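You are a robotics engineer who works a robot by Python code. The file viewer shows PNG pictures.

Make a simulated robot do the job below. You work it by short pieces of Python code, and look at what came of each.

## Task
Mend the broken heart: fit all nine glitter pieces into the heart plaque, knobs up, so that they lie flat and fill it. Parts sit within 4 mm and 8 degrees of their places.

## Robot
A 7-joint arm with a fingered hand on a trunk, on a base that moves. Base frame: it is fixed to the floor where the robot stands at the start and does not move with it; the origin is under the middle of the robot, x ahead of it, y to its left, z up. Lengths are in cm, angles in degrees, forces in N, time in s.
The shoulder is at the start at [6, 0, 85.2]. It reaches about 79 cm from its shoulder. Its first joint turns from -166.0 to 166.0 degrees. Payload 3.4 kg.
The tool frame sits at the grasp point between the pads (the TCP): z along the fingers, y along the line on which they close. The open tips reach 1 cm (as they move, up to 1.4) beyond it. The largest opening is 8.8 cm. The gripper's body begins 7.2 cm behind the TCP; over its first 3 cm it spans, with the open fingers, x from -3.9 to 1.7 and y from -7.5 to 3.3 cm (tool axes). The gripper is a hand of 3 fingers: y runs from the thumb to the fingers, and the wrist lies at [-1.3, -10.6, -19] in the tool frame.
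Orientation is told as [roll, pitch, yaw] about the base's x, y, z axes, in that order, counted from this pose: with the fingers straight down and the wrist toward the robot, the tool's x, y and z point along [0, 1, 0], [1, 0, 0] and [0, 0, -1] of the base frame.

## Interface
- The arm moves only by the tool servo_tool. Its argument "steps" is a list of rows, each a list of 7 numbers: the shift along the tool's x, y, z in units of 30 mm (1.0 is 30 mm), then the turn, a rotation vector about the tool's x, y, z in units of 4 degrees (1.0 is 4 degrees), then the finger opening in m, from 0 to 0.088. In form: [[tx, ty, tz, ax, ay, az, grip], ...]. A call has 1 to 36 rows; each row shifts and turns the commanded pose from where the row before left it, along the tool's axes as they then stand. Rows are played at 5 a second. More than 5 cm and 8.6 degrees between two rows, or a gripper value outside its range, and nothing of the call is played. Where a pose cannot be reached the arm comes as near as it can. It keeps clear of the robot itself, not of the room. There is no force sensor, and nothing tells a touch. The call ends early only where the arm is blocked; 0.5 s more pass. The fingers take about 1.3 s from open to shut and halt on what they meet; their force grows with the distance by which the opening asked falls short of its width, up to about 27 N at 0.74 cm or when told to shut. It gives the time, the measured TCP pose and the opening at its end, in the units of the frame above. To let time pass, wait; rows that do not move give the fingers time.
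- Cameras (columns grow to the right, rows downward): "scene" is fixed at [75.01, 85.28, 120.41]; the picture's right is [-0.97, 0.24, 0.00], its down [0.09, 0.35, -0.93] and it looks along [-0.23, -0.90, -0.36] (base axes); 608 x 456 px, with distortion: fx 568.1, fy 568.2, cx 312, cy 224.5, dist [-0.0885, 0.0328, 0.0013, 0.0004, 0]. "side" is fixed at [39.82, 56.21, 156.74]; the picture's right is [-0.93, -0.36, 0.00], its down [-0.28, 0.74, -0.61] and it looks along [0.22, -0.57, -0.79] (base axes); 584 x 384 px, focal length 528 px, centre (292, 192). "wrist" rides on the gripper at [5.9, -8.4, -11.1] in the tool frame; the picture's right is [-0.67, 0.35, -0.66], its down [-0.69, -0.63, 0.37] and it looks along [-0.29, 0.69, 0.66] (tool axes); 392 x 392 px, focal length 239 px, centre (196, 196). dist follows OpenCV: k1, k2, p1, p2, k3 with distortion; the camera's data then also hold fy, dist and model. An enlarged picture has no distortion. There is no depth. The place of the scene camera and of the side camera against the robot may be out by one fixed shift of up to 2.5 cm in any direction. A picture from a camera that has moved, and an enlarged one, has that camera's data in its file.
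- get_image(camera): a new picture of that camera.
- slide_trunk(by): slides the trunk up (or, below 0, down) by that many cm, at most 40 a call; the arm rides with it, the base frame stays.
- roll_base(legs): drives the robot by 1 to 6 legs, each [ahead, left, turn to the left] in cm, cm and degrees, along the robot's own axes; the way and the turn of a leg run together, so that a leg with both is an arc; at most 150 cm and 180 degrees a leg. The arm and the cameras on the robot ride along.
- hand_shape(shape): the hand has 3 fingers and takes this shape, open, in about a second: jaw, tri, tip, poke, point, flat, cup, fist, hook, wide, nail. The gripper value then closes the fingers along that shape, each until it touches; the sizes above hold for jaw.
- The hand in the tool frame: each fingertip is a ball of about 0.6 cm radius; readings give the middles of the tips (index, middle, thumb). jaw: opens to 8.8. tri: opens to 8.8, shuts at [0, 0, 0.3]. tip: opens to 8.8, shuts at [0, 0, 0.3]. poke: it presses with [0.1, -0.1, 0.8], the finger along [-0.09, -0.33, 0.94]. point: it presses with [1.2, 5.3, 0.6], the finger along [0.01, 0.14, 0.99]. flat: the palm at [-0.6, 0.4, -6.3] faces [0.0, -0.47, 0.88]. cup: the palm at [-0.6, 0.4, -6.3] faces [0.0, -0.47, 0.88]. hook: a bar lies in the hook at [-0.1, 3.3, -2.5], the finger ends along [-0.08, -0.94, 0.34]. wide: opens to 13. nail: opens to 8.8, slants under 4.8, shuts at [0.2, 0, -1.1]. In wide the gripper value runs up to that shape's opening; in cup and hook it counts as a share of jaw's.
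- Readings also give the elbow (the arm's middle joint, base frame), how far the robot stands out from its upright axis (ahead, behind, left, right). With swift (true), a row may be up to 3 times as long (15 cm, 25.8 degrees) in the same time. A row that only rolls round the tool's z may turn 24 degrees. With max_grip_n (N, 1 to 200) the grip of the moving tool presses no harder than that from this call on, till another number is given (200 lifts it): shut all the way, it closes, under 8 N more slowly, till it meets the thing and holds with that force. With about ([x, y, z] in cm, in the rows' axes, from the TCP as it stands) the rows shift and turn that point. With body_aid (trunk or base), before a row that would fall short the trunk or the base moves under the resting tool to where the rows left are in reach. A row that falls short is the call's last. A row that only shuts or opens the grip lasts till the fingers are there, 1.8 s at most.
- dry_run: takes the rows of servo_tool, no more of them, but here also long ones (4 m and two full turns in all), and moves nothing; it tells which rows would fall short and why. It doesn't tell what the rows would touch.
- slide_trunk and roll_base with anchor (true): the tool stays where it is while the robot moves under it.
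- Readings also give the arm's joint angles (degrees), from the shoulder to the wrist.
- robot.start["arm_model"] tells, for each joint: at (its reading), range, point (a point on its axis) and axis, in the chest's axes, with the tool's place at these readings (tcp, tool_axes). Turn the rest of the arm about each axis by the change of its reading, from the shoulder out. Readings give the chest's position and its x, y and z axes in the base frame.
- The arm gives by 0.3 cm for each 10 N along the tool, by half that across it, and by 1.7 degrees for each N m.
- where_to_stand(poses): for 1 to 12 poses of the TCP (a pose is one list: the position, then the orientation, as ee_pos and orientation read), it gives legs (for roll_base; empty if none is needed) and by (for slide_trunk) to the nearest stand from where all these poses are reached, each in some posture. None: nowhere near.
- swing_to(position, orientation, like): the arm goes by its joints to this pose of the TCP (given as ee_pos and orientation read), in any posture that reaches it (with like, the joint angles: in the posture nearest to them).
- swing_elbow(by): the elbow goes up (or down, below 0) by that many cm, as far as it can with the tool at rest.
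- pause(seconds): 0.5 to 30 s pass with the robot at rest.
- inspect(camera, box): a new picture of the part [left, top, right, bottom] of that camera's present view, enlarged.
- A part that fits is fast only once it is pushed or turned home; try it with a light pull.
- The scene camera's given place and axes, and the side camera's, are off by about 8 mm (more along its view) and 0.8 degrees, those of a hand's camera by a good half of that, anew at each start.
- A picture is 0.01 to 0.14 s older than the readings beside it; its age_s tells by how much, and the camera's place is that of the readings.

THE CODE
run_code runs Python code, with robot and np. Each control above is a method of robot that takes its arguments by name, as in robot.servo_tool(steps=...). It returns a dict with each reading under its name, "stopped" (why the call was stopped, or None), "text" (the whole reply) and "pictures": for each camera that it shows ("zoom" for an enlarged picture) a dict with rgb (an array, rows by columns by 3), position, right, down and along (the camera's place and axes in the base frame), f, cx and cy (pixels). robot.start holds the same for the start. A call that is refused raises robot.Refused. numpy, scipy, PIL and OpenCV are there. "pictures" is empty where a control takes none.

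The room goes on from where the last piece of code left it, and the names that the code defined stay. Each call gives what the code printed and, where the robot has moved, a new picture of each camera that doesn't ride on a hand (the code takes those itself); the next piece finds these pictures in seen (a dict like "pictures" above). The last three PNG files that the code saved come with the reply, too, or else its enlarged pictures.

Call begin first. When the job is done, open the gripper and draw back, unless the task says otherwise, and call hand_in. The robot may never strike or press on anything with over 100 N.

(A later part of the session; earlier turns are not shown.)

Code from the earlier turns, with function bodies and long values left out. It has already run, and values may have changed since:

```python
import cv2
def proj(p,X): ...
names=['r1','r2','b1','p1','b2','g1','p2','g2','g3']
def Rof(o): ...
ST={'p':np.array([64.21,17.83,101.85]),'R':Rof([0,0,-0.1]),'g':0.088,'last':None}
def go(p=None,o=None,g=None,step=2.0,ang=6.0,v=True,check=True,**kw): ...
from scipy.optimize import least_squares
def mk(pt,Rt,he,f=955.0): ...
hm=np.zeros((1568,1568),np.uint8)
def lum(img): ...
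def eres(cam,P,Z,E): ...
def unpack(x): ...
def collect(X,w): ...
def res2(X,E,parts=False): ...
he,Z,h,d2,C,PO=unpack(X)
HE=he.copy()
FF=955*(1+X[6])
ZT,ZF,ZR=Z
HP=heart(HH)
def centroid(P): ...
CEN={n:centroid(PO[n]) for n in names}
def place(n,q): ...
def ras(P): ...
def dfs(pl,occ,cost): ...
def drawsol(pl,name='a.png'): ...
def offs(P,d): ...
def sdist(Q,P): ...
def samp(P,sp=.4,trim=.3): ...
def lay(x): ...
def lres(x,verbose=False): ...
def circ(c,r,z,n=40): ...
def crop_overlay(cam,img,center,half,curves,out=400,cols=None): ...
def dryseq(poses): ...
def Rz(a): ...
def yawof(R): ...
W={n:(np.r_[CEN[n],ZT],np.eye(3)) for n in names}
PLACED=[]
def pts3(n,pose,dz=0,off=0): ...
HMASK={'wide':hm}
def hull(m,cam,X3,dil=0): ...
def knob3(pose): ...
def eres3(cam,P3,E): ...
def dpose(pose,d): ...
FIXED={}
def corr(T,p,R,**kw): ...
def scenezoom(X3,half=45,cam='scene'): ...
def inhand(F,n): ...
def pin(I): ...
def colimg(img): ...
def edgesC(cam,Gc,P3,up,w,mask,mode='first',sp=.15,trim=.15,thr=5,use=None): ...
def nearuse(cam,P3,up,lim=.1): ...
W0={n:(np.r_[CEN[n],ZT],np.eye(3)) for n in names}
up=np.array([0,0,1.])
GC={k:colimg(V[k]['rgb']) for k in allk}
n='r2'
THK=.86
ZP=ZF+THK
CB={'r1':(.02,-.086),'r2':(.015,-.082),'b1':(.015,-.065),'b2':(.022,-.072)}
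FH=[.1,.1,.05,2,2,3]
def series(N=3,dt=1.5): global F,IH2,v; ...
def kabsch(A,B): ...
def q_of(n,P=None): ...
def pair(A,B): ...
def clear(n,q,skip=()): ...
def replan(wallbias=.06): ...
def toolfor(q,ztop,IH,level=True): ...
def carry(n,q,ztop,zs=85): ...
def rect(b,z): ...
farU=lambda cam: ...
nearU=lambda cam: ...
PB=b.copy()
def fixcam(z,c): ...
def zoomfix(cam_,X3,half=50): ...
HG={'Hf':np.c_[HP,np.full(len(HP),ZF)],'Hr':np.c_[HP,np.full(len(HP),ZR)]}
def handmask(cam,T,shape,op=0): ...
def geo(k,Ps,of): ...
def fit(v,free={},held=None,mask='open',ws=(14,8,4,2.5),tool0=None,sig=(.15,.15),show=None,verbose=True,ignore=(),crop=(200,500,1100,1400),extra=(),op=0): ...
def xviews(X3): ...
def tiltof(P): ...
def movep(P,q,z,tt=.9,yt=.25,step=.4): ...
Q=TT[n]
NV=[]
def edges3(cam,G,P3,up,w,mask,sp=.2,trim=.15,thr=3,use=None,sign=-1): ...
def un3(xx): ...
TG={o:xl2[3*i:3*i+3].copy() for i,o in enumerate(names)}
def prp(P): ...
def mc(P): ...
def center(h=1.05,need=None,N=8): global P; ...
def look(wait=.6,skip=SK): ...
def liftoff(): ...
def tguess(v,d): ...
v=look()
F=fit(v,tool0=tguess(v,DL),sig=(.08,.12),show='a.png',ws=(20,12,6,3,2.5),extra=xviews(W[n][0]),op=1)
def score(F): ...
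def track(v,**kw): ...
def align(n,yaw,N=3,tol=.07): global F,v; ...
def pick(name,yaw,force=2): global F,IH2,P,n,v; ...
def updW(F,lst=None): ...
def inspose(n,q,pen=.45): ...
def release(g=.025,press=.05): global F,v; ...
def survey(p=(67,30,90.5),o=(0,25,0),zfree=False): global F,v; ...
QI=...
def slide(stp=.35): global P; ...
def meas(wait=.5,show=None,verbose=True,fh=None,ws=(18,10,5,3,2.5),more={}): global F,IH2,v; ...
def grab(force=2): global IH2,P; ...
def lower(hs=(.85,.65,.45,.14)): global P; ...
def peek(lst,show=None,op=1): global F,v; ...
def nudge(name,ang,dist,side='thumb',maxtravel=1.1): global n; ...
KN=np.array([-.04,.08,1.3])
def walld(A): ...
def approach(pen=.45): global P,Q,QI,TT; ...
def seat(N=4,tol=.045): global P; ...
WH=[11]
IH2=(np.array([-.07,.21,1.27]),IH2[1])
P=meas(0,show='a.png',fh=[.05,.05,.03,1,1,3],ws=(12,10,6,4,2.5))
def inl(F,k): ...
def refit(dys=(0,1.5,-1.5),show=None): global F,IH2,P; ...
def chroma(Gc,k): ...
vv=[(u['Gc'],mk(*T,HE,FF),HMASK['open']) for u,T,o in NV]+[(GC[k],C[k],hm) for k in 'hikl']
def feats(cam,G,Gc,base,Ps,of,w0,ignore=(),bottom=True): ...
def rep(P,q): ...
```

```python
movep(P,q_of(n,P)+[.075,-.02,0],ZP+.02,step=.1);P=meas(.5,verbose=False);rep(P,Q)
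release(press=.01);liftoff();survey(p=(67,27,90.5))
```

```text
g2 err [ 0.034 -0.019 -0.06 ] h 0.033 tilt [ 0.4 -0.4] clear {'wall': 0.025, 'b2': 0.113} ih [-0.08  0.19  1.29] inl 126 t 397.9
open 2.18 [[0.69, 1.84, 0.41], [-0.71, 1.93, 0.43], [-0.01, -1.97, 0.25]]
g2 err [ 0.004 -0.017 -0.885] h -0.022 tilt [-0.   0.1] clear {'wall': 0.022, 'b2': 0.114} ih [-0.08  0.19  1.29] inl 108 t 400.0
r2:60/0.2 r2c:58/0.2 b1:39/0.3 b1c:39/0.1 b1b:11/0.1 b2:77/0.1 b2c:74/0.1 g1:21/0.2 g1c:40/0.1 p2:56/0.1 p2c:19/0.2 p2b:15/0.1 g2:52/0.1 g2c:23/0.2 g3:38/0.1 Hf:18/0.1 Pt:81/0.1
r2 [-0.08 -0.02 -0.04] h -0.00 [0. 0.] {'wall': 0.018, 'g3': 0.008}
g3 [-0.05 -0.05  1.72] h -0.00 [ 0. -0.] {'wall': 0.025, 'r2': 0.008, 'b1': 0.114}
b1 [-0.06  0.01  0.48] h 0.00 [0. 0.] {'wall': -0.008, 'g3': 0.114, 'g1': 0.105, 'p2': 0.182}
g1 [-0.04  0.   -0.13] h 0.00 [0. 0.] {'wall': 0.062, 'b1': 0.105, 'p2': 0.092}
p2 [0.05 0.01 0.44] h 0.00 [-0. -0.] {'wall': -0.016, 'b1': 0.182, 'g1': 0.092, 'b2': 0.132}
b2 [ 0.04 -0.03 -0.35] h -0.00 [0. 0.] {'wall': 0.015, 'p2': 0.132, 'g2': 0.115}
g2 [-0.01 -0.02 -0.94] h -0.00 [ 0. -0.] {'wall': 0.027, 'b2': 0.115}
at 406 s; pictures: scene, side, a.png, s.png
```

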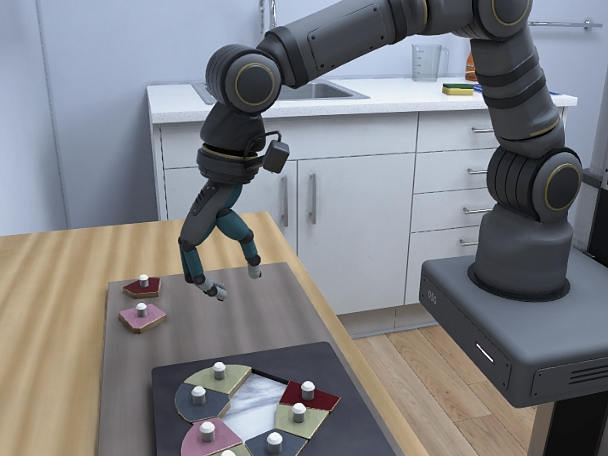

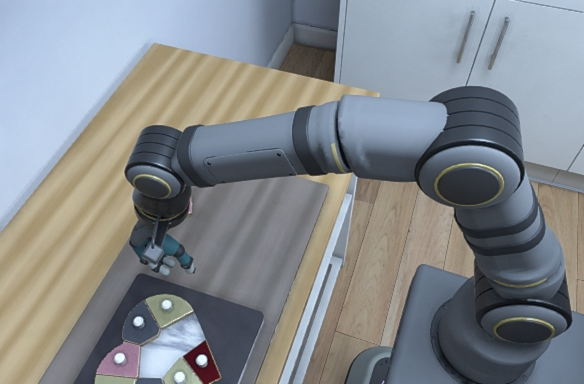

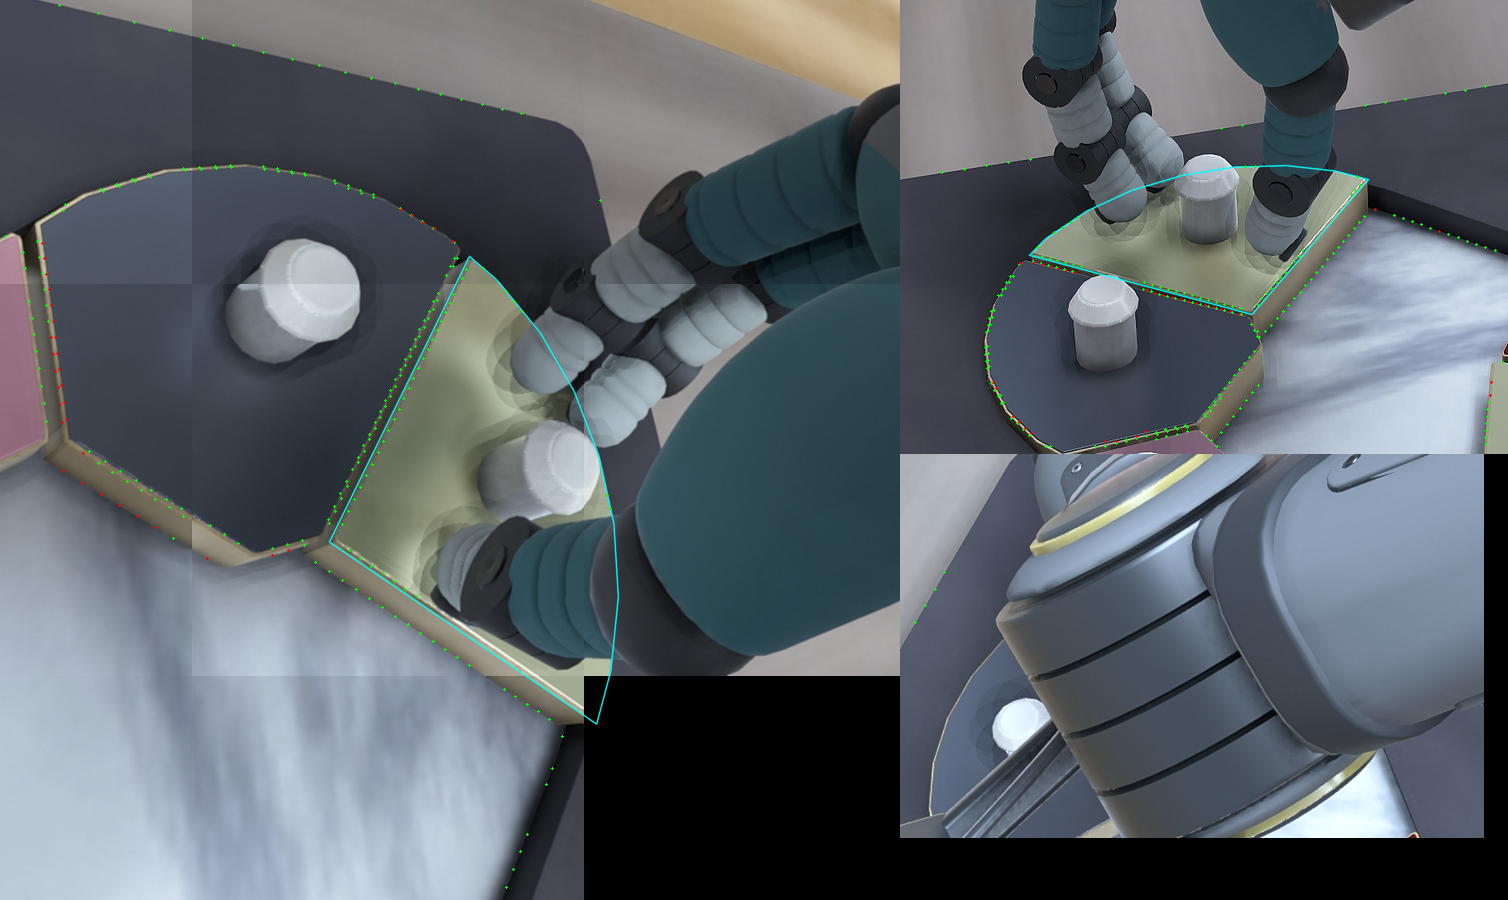

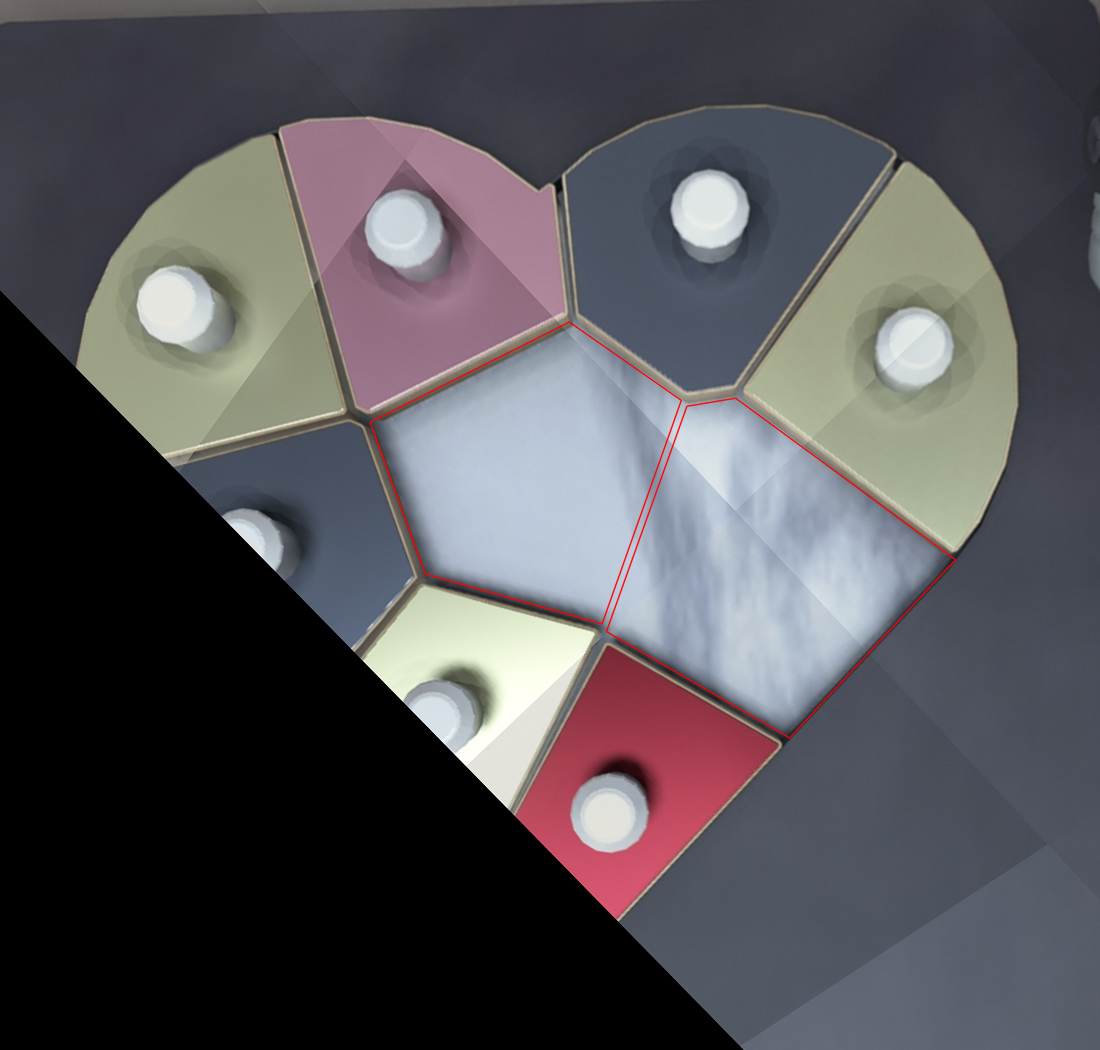

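```python
go([70,20,88],[0,0,25],v=False)
d=dryseq([([*CEN['p1'],88],[0,0,52]),([*CEN['p1'],79.3],[0,0,52]),([*CEN['p1'],85],[0,0,52]),([72,21,85],[0,0,20]),([*TG['p1'][:2],80.7],[0,0,-8])]);print(d)
def pick(name,yaw,force=2):
    global n,v,F,IH2,P
    n=name;Rd=Rof([0,0,yaw]);p=W[n][0]-Rd@KN
    zs=max(85,ST['p'][2])
    go([*p[:2],zs],[0,0,yaw],g=.03,v=False);go([*p[:2],81.8],step=1.2,v=False)
    v=look();F=track(v,free={n:[.02,.02,.003,.05,.05,.5]},ws=(20,12,6,3),verbose=False);W[n]=F['P'][n];print('hover',F['x'][:3],F['x'][6:12],inl(F,n))
    assert inl(F,n)>35
    align(n,yaw);grab(force)
def grab(force=2):
    global IH2,P
    e=F['T'][1].T@(W[n][0]-F['T'][0]);assert np.abs(e-KN).max()<.2
    IH2=inhand(F,n)
    r=go(g=0.0,max_grip_n=force,v=False);print('shut',r['opening'],r['fingertips'])
    WH[0]=18
    P=meas(.5,verbose=False,fh=[.15,.15,.03,1.5,1.5,4],ws=(24,14,7,5,3,2.5));prp(P)
    go(ST['p']+[0,0,1.0],step=.3,v=False);WH[0]=12
    P=meas(1.0,verbose=False,show='a.png',ws=(24,14,7,5,3,2.5),fh=FH);prp(P);WH[0]=11
def prp(P): print(' ',n,P[0],'yaw %.2f'%yawof(P[1]),'tilt',tiltof(P).round(1),'ih',IH2[0].round(2),'inl %d'%inl(F,n),ST['last']['fingertips'])
if d.startswith('every'):
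    pick('p1',52)
    if abs(IH2[0][1])<.45 and np.linalg.norm(tiltof(P))<4.5: approach(.3)
```

```text
every row is in reach
hover [-0.095 -0.078 -0.097] [-0.006 -0.002  0.     0.007 -0.013  0.025] 78.01527574239026
 knob in tool [-0.1    0.219  1.232] [ 0.16  0.14 51.98] (27, 0.0)
 knob in tool [-0.052  0.073  1.291] [ 0.18  0.16 51.98] (32, 0.1)
shut 0.53 [[0.75, 0.99, 0.31], [-0.73, 0.95, 0.35], [-0.01, -1.09, 0.35]]
  p1 [78.779 10.282 77.977] yaw -3.17 tilt [ 0.3 -0.1] ih [-0.04  0.26  1.28] inl 235 [[0.67, 0.94, 0.25], [-0.73, 0.95, 0.35], [0.02, -1.0, 0.33]]
  p1 [78.833 10.355 78.982] yaw -2.95 tilt [ 1.4 -1.2] ih [-0.01  0.26  1.28] inl 239 [[0.67, 0.94, 0.25], [-0.73, 0.95, 0.35], [0.02, -1.0, 0.33]]
target [-0.05 -0.01 -0.02] {'wall': 0.029, 'r2': 0.124, 'g3': 0.126, 'b2': 0.192, 'g2': 0.099} insert [0.013 0.036 0.192] {'wall': 0.073, 'r2': 0.124, 'g3': 0.096, 'b2': 0.175, 'g2': 0.1}
cmd [65.381 31.789 82.198] [-1.659  0.174 -4.694] got [65.48, 31.62, 82.22] [-1.7, -0.2, -4.8] open 0.6 q [-67.7, 21.5, -47.5, 121.2, -18.4, 12.5, 47.8] t 425.6
 tool [65.384 31.509 82.314] [-1.78 -0.13 -4.87] d [ 0.04 -0.17  0.17] sd [0.003 0.003 0.006] [-0.2  0.6  0.4 -0.9]
     r2:74/0.6 r2c:74/1.2 b1:50/0.8 b1c:51/0.3 p1:29/0.2 p1c:18/0.1 p1b:14/0.1 b2:37/0.2 b2c:36/0.7 b2b:9/0.0 g1:43/0.3 g1c:20/0.2 p2:45/0.2 p2c:20/0.8 p2b:16/0.3 g3:40/0.3 Pt:40/0.3
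     r2:34/0.1 r2c:39/0.7 p1:4/0.1 p1c:44/0.2 p1b:34/0.2 b2:32/0.2 b2c:31/1.0 b2b:7/0.4 p2:3/0.2 g2:9/0.4 g2c:14/0.7 g2b:3/0.4 g3:22/0.1 Pt:17/0.3
     p1c:27/0.1 p1b:3/0.3 b2:25/0.2 b2c:26/0.2 b2b:10/0.4 p2:5/0.5 p2c:10/0.2 p2b:7/0.1 g3:5/1.4
   p1 [65.636 31.429 80.998] yaw -59.61 tilt [0.4  0.14] d [-0.01 -0.   -0.04  0.    0.7   0.25 -0.  ] sd [0.006 0.006 0.011]
p1 err [ 0.004 -0.288  0.082] h 1.582 tilt [0.4 0.1] clear {'wall': -0.141, 'r2': 0.269, 'g3': 0.38, 'b2': 0.217, 'g2': -0.078} ih [-0.02  0.26  1.32] inl 165 t 426.1
at 426 s; pictures: scene, side, a.png
```

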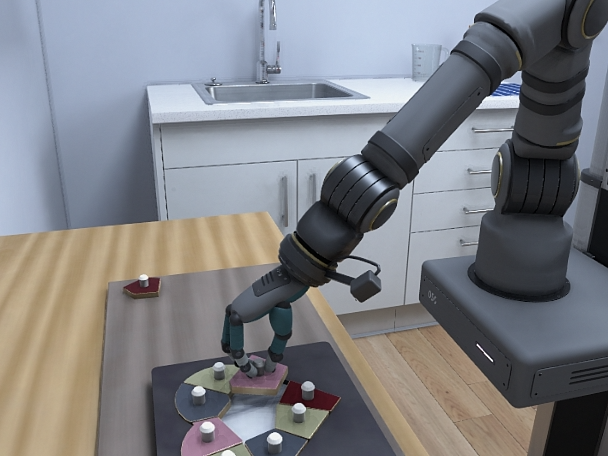

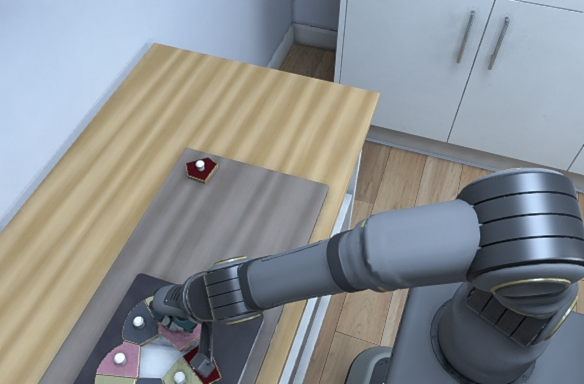

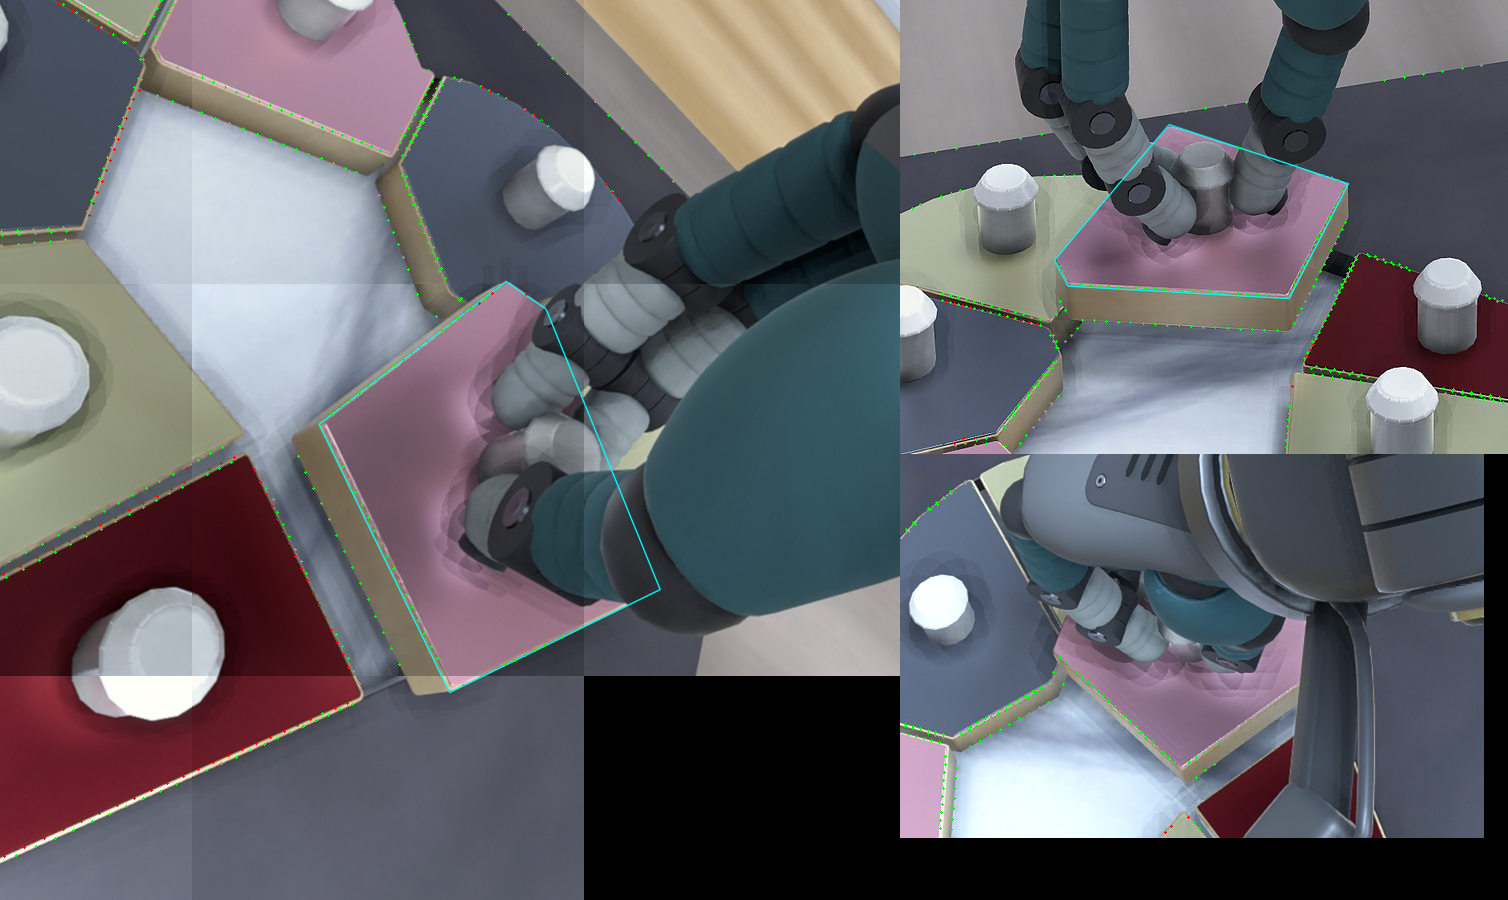

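```python
QI=QI+[.015,.02,0];print(clear(n,QI))
if center(1.05,need=.055) and lower((.88,.7,.5,.3,.12)): e=seat()
```

```text
{'wall': 0.098, 'r2': 0.127, 'g3': 0.072, 'b2': 0.157, 'g2': 0.1}
p1 err [ 0.041 -0.005  0.084] h 1.087 tilt [0.4 0.1] clear {'wall': 0.122, 'r2': 0.162, 'g3': 0.076, 'b2': 0.117, 'g2': 0.059} ih [-0.02  0.26  1.32] inl 165 t 427.4
p1 err [-0.041  0.037  0.08 ] h 0.902 tilt [0.4 0.1] clear {'wall': 0.096, 'r2': 0.07, 'g3': 0.054, 'b2': 0.192, 'g2': 0.151} ih [-0.02  0.26  1.32] inl 169 t 428.9
p1 err [ 0.028 -0.046  0.062] h 0.616 tilt [0.5 0.1] clear {'wall': 0.083, 'r2': 0.171, 'g3': 0.115, 'b2': 0.137, 'g2': 0.047} ih [-0.02  0.26  1.33] inl 141 t 430.1
p1 err [-0.003  0.03   0.06 ] h 0.576 tilt [0.5 0.1] clear {'wall': 0.118, 'r2': 0.107, 'g3': 0.047, 'b2': 0.155, 'g2': 0.117} ih [-0.02  0.26  1.33] inl 142 t 431.1
p1 err [-0.008 -0.032  0.057] h 0.298 tilt [0.6 0. ] clear {'wall': 0.069, 'r2': 0.134, 'g3': 0.107, 'b2': 0.17, 'g2': 0.084} ih [-0.02  0.25  1.32] inl 141 t 432.3
p1 err [ 0.012 -0.004  0.066] h 0.127 tilt [0.5 0. ] clear {'wall': 0.103, 'r2': 0.137, 'g3': 0.075, 'b2': 0.146, 'g2': 0.084} ih [-0.01  0.25  1.32] inl 143 t 433.7
p1 err [-0.016  0.03   0.253] h 0.089 tilt [0.6 0. ] clear {'wall': 0.05, 'r2': 0.1, 'g3': 0.112, 'b2': 0.204, 'g2': 0.117} ih [-0.01  0.25  1.32] inl 143 t 434.7
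at 435 s; pictures: scene, side, a.png
```

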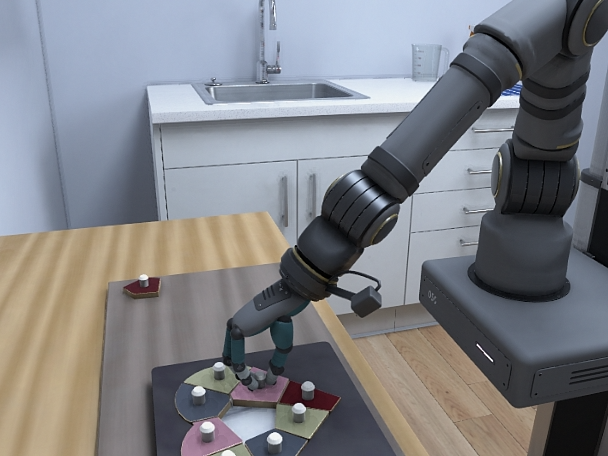

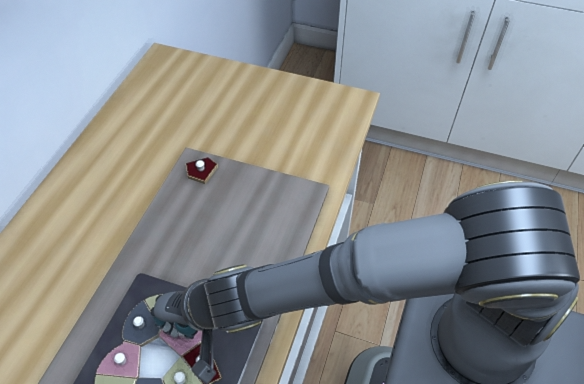

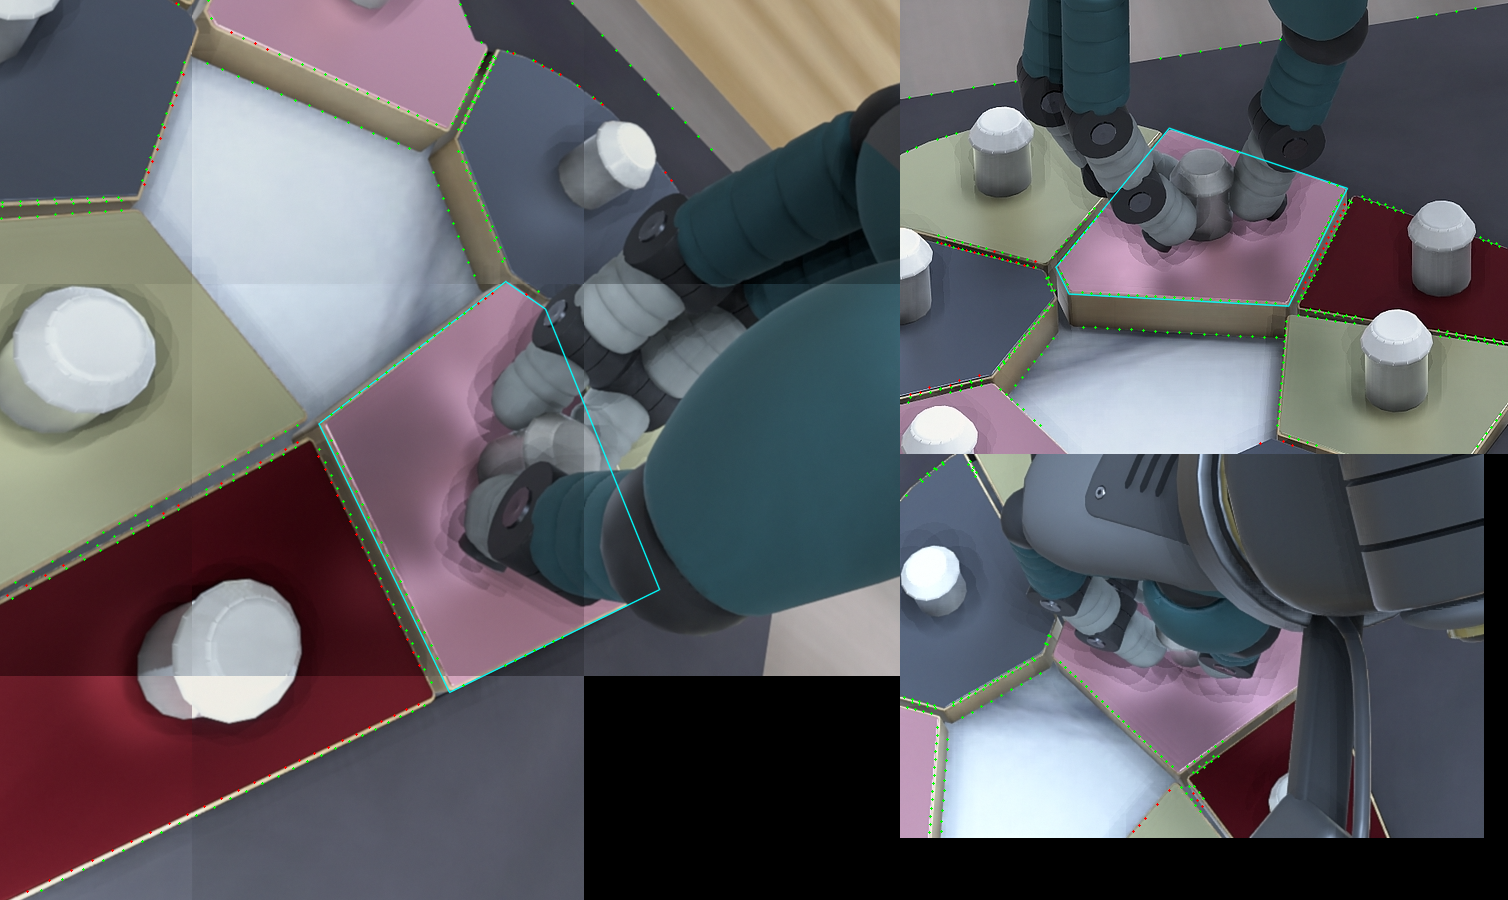

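```python
movep(P,Q+[0,-.02,0],ZP+.02,step=.1,yt=1);P=meas(.5,verbose=False);rep(P,Q)
release(.023,press=.01);liftoff();survey(p=(67,29,90.5))
n='r1';TT=replan();print(TT['r1']-TG['r1'],clear('r1',TT['r1']))
```

```text
p1 err [ 0.036 -0.031  0.207] h -0.026 tilt [0.1 0.2] clear {'wall': 0.038, 'r2': 0.177, 'g3': 0.156, 'b2': 0.162, 'g2': 0.041} ih [-0.02  0.26  1.31] inl 145 t 435.7
open 2.09 [[0.67, 1.65, 0.37], [-0.73, 1.68, 0.43], [0.0, -1.82, 0.29]]
p1 err [ 0.026 -0.01   0.587] h -0.020 tilt [0.  0.2] clear {'wall': 0.036, 'r2': 0.145, 'g3': 0.15, 'b2': 0.169, 'g2': 0.042} ih [-0.02  0.26  1.31] inl 133 t 437.8
r2:74/0.2 r2c:72/0.2 b1:55/0.2 b1c:54/0.1 p1:80/0.3 b2:77/0.2 b2c:74/0.2 g1:26/0.2 g1c:48/0.2 p2:54/0.1 p2c:19/0.1 p2b:15/0.1 g2:48/0.1 g2c:24/0.1 g3:52/0.3 Pt:81/0.1
    g3 moved [-0.004  0.012  0.37 ]
    p1 moved [-0.004  0.018  0.018]
r2 [-0.08 -0.02 -0.04] h -0.00 [-0.  0.] {'wall': 0.018, 'g3': -0.001, 'p1': 0.129}
g3 [-0.05 -0.04  2.09] h 0.00 [0. 0.] {'wall': 0.001, 'r2': -0.001, 'b1': 0.099, 'p1': 0.162}
b1 [-0.06  0.01  0.37] h 0.00 [0. 0.] {'wall': -0.005, 'g3': 0.099, 'g1': 0.111, 'p2': 0.184}
g1 [-0.03  0.   -0.2 ] h 0.00 [0. 0.] {'wall': 0.056, 'b1': 0.111, 'p2': 0.086}
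p2 [0.05 0.01 0.51] h 0.00 [ 0. -0.] {'wall': -0.024, 'b1': 0.184, 'g1': 0.086, 'b2': 0.132}
b2 [ 0.05 -0.03 -0.37] h -0.00 [0. 0.] {'wall': 0.012, 'p2': 0.132, 'g2': 0.109, 'p1': 0.173}
g2 [-0.   -0.02 -0.94] h -0.00 [ 0. -0.] {'wall': 0.02, 'b2': 0.109, 'p1': 0.061}
p1 [-0.03 -0.    0.58] h -0.00 [0. 0.] {'wall': 0.046, 'r2': 0.129, 'g3': 0.162, 'b2': 0.173, 'g2': 0.061}
[0.026 0.007 0.718] {'wall': 2.722, 'r2': 0.322, 'g3': 0.114, 'b1': 0.117, 'g1': 0.481, 'p2': 0.126, 'b2': 0.11, 'p1': 0.128}
at 444 s; pictures: scene, side, a.png, s.png
```

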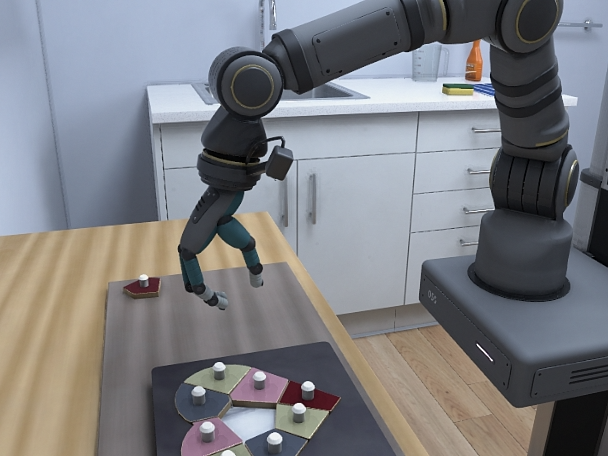

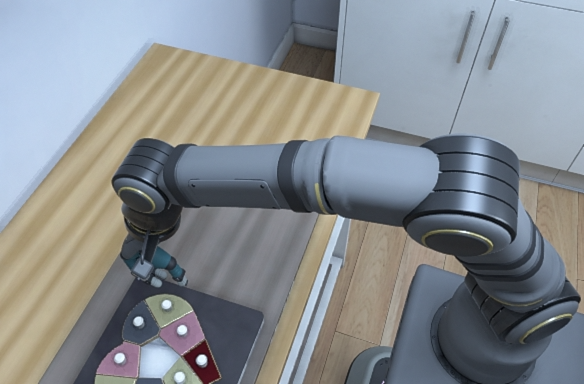

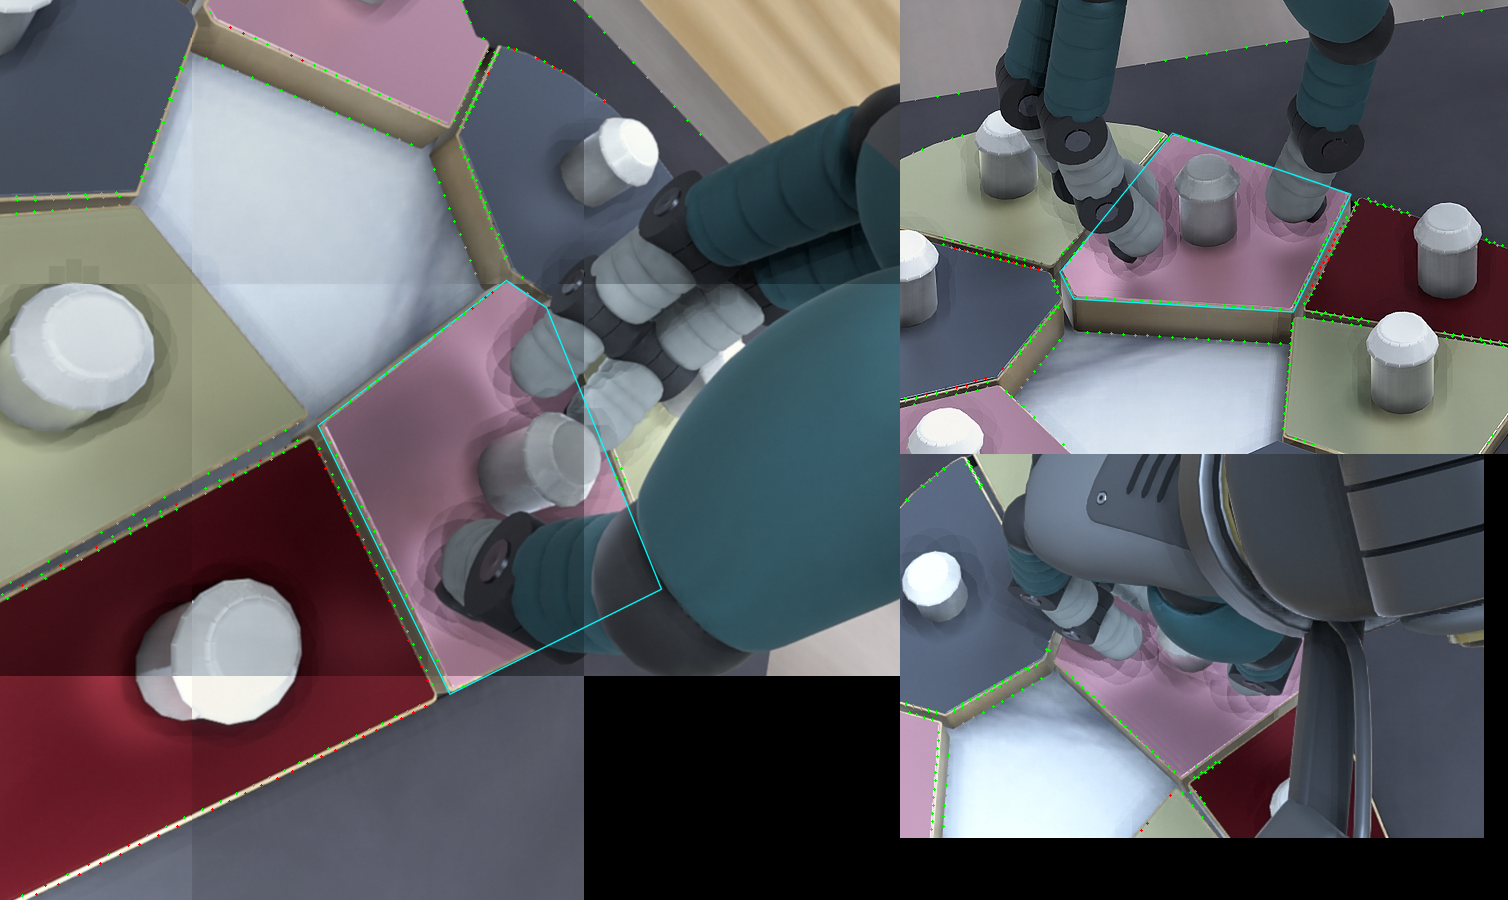

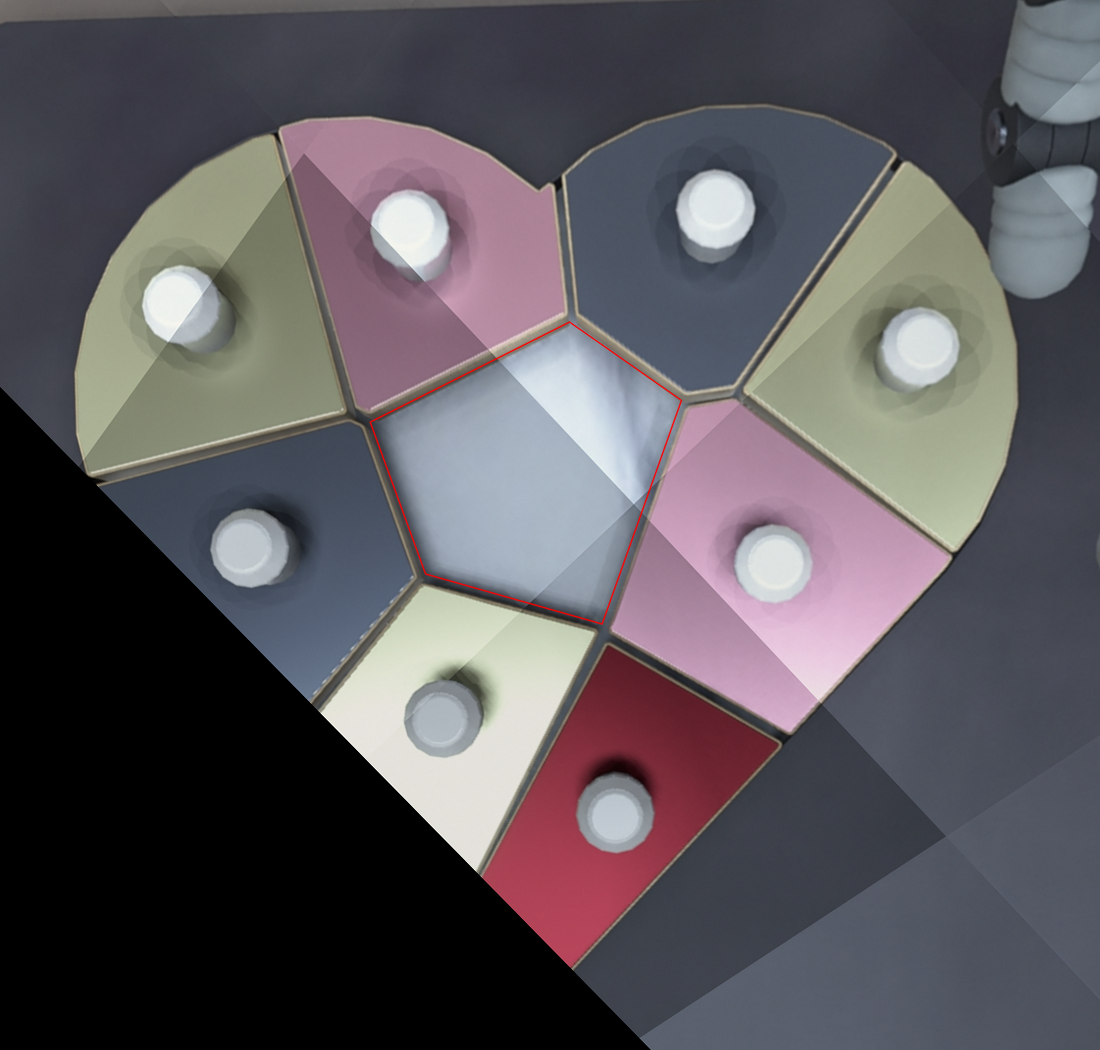

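```python
go([72,16,88],[0,0,-35],v=False)
d=dryseq([([*CEN['r1'],88],[0,0,-75]),([*CEN['r1'],79.3],[0,0,-75]),([*CEN['r1'],85],[0,0,-75]),([73,18,85],[0,0,-37]),([*TG['r1'][:2],80.7],[0,0,0])]);print(d)
if d.startswith('every'):
    pick('r1',-75)
    if abs(IH2[0][1])<.45 and np.linalg.norm(tiltof(P))<4.5: approach(.3)
```

```text
every row is in reach
hover [-0.141  0.247 -0.01 ] [ 0.003 -0.004  0.    -0.006  0.     0.017] 126.07829612225437
 knob in tool [-0.116  0.101  1.234] [  0.16  -0.11 -74.97] (27, 0.4)
 knob in tool [-0.04   0.114  1.346] [  0.27  -0.12 -74.92] (29, 0.4)
shut 0.73 [[0.73, 0.66, 0.33], [-0.8, 0.99, 0.31], [0.0, -1.15, 0.19]]
  r1 [78.432  0.779 77.987] yaw -4.21 tilt [-0.1 -0.2] ih [-0.11  0.23  1.33] inl 259 [[0.77, 0.81, 0.36], [-0.68, 1.1, 0.46], [0.06, -1.01, 0.32]]
  r1 [78.43   0.76  78.948] yaw -5.41 tilt [-2.6 -3. ] ih [-0.06  0.2   1.33] inl 247 [[0.77, 0.81, 0.36], [-0.68, 1.1, 0.46], [0.06, -1.01, 0.32]]
target [0.03 0.01 0.72] {'wall': 2.722, 'r2': 0.322, 'g3': 0.114, 'b1': 0.117, 'g1': 0.481, 'p2': 0.126, 'b2': 0.11, 'p1': 0.128} insert [ 0.001  0.001 -0.016] {'wall': 2.722, 'r2': 0.323, 'g3': 0.114, 'b1': 0.117, 'g1': 0.48, 'p2': 0.126, 'b2': 0.11, 'p1': 0.128}
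cmd [67.312 36.478 82.231] [-3.04  -2.362  6.269] got [67.31, 36.16, 82.3] [-3.2, -2.5, 6.1] open 0.55 q [-64.5, 25.8, -41.8, 115.2, -6.2, 9.2, 29.7] t 466.9
 tool [67.4   35.947 82.276] [-3.16 -2.45  6.21] d [-0.12 -0.06  0.07] sd [0.003 0.002 0.004] [-0.2  0.7  1.1 -2. ]
     r1:35/0.3 r1c:44/0.5 r1b:23/0.3 r2:48/1.0 r2c:53/1.2 b1:71/0.3 b1c:79/0.6 p1:13/0.5 p1c:21/0.3 g1:55/0.4 g1c:23/0.4 p2:10/0.2 p2c:31/0.1 p2b:4/0.3 g2c:3/0.5 g3:51/0.9 g3c:20/0.6 Pt:40/0.2
     r1:28/0.2 r1c:53/0.8 r1b:27/0.1 r2:31/0.2 r2c:31/0.7 b1:24/0.3 b1c:37/1.5 p1:20/0.6 p1c:20/0.1 b2:30/0.2 b2c:30/1.0 g1:4/0.5 p2:33/0.4 p2c:6/0.3 g2:13/0.5 g2c:27/0.3 g3:23/0.8 g3c:16/0.3 Pt:6/0.5
     r1:29/0.2 r1c:31/0.1 r1b:18/0.3 b1:6/0.4 b1c:20/0.2 g1:22/0.4 p2:9/0.5 p2c:25/0.2 p2b:3/0.3 g3:10/1.3 Pt:3/0.3
   r1 [67.677 35.85  80.968] yaw 75.39 tilt [-0.13 -0.33] d [ 0.01  0.01  0.01  0.45 -0.03 -0.26 -0.01] sd [0.005 0.004 0.007]
r1 err [ 0.096 -0.525 -0.317] h 1.552 tilt [-0.1 -0.3] clear {'wall': 2.805, 'r2': 0.502, 'g3': 0.338, 'b1': 0.654, 'g1': 0.973, 'p2': 0.278, 'b2': -0.262, 'g2': 0.677, 'p1': -0.346} ih [-0.05  0.21  1.32] inl 225 t 467.4
at 467 s; pictures: scene, side, a.png
```

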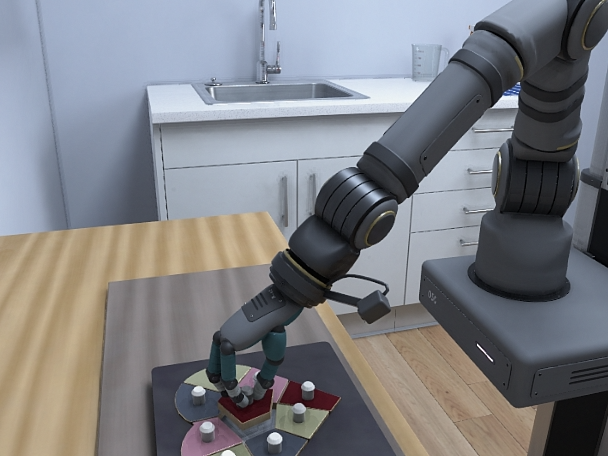

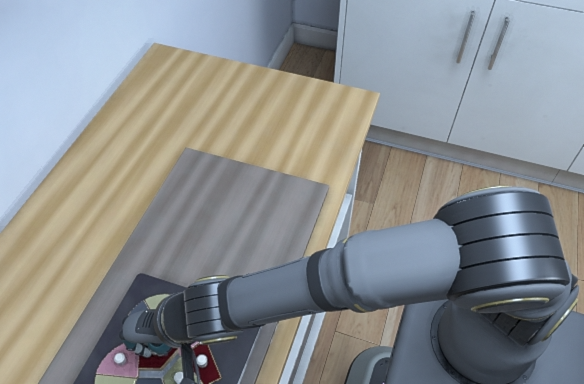

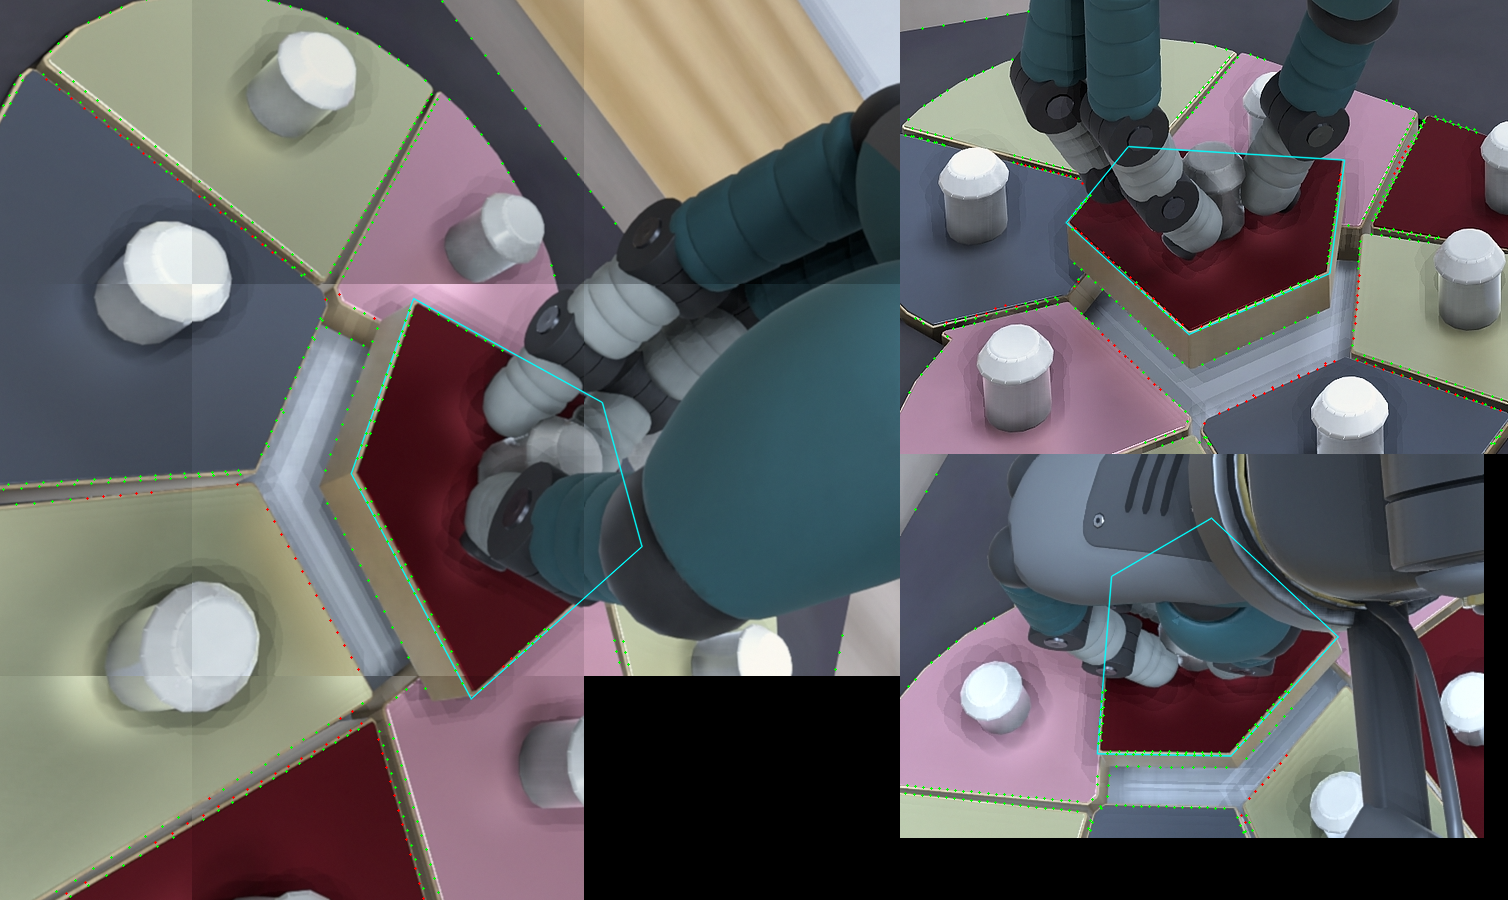

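```python
def clear(n,q,skip=()):
    A=place(n,q);d={'wall':walld(A).min()}
    for o in PLACED:
        if o!=n and o not in skip:
            m=pair(A,place(o,q_of(o))).min()
            if m<.3: d[o]=m
    return {k:round(float(x),3) for k,x in d.items()}
movep(P,QI,ZP+1.35);P=meas(.5,verbose=False);rep(P,QI)
if center(1.05,need=.065) and lower((.88,.68,.4,.12)): e=seat(2,.06)
```

```text
r1 err [0.066 0.124 0.137] h 1.367 tilt [-0.1 -0.3] clear {'wall': 2.629, 'g3': 0.151, 'b1': 0.019, 'p2': 0.006, 'b2': 0.127, 'p1': 0.273} ih [-0.05  0.21  1.33] inl 219 t 468.7
r1 err [-0.021 -0.     0.108] h 1.106 tilt [-0.1 -0.3] clear {'wall': 2.74, 'g3': 0.098, 'b1': 0.107, 'p2': 0.14, 'b2': 0.124, 'p1': 0.126} ih [-0.05  0.21  1.32] inl 234 t 469.8
r1 err [-0.006  0.031  0.141] h 0.915 tilt [-0.1 -0.3] clear {'wall': 2.718, 'g3': 0.105, 'b1': 0.081, 'p2': 0.112, 'b2': 0.13, 'p1': 0.161} ih [-0.05  0.21  1.32] inl 227 t 471.3
r1 err [ 0.006 -0.021 -0.021] h 0.625 tilt [ 0.1 -0.3] clear {'wall': 2.721, 'g3': 0.124, 'b1': 0.14, 'p2': 0.131, 'b2': 0.093, 'p1': 0.109} ih [-0.05  0.2   1.32] inl 183 t 472.4
r1 err [ 0.03  -0.005 -0.006] h 0.427 tilt [ 0.2 -0.4] clear {'wall': 2.694, 'g3': 0.143, 'b1': 0.132, 'p2': 0.101, 'b2': 0.083, 'p1': 0.133} ih [-0.04  0.2   1.32] inl 180 t 473.7
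r1 err [-0.015 -0.023  0.124] h 0.166 tilt [ 0.  -0.3] clear {'wall': 2.739, 'g3': 0.11, 'b1': 0.13, 'p2': 0.145, 'b2': 0.105, 'p1': 0.106} ih [-0.05  0.21  1.32] inl 191 t 474.8
r1 err [-0.011  0.029 -0.061] h 0.004 tilt [-0.2 -0. ] clear {'wall': 2.729, 'g3': 0.093, 'b1': 0.088, 'p2': 0.125, 'b2': 0.138, 'p1': 0.149} ih [-0.05  0.21  1.32] inl 180 t 475.9
at 476 s; pictures: scene, side, a.png
```

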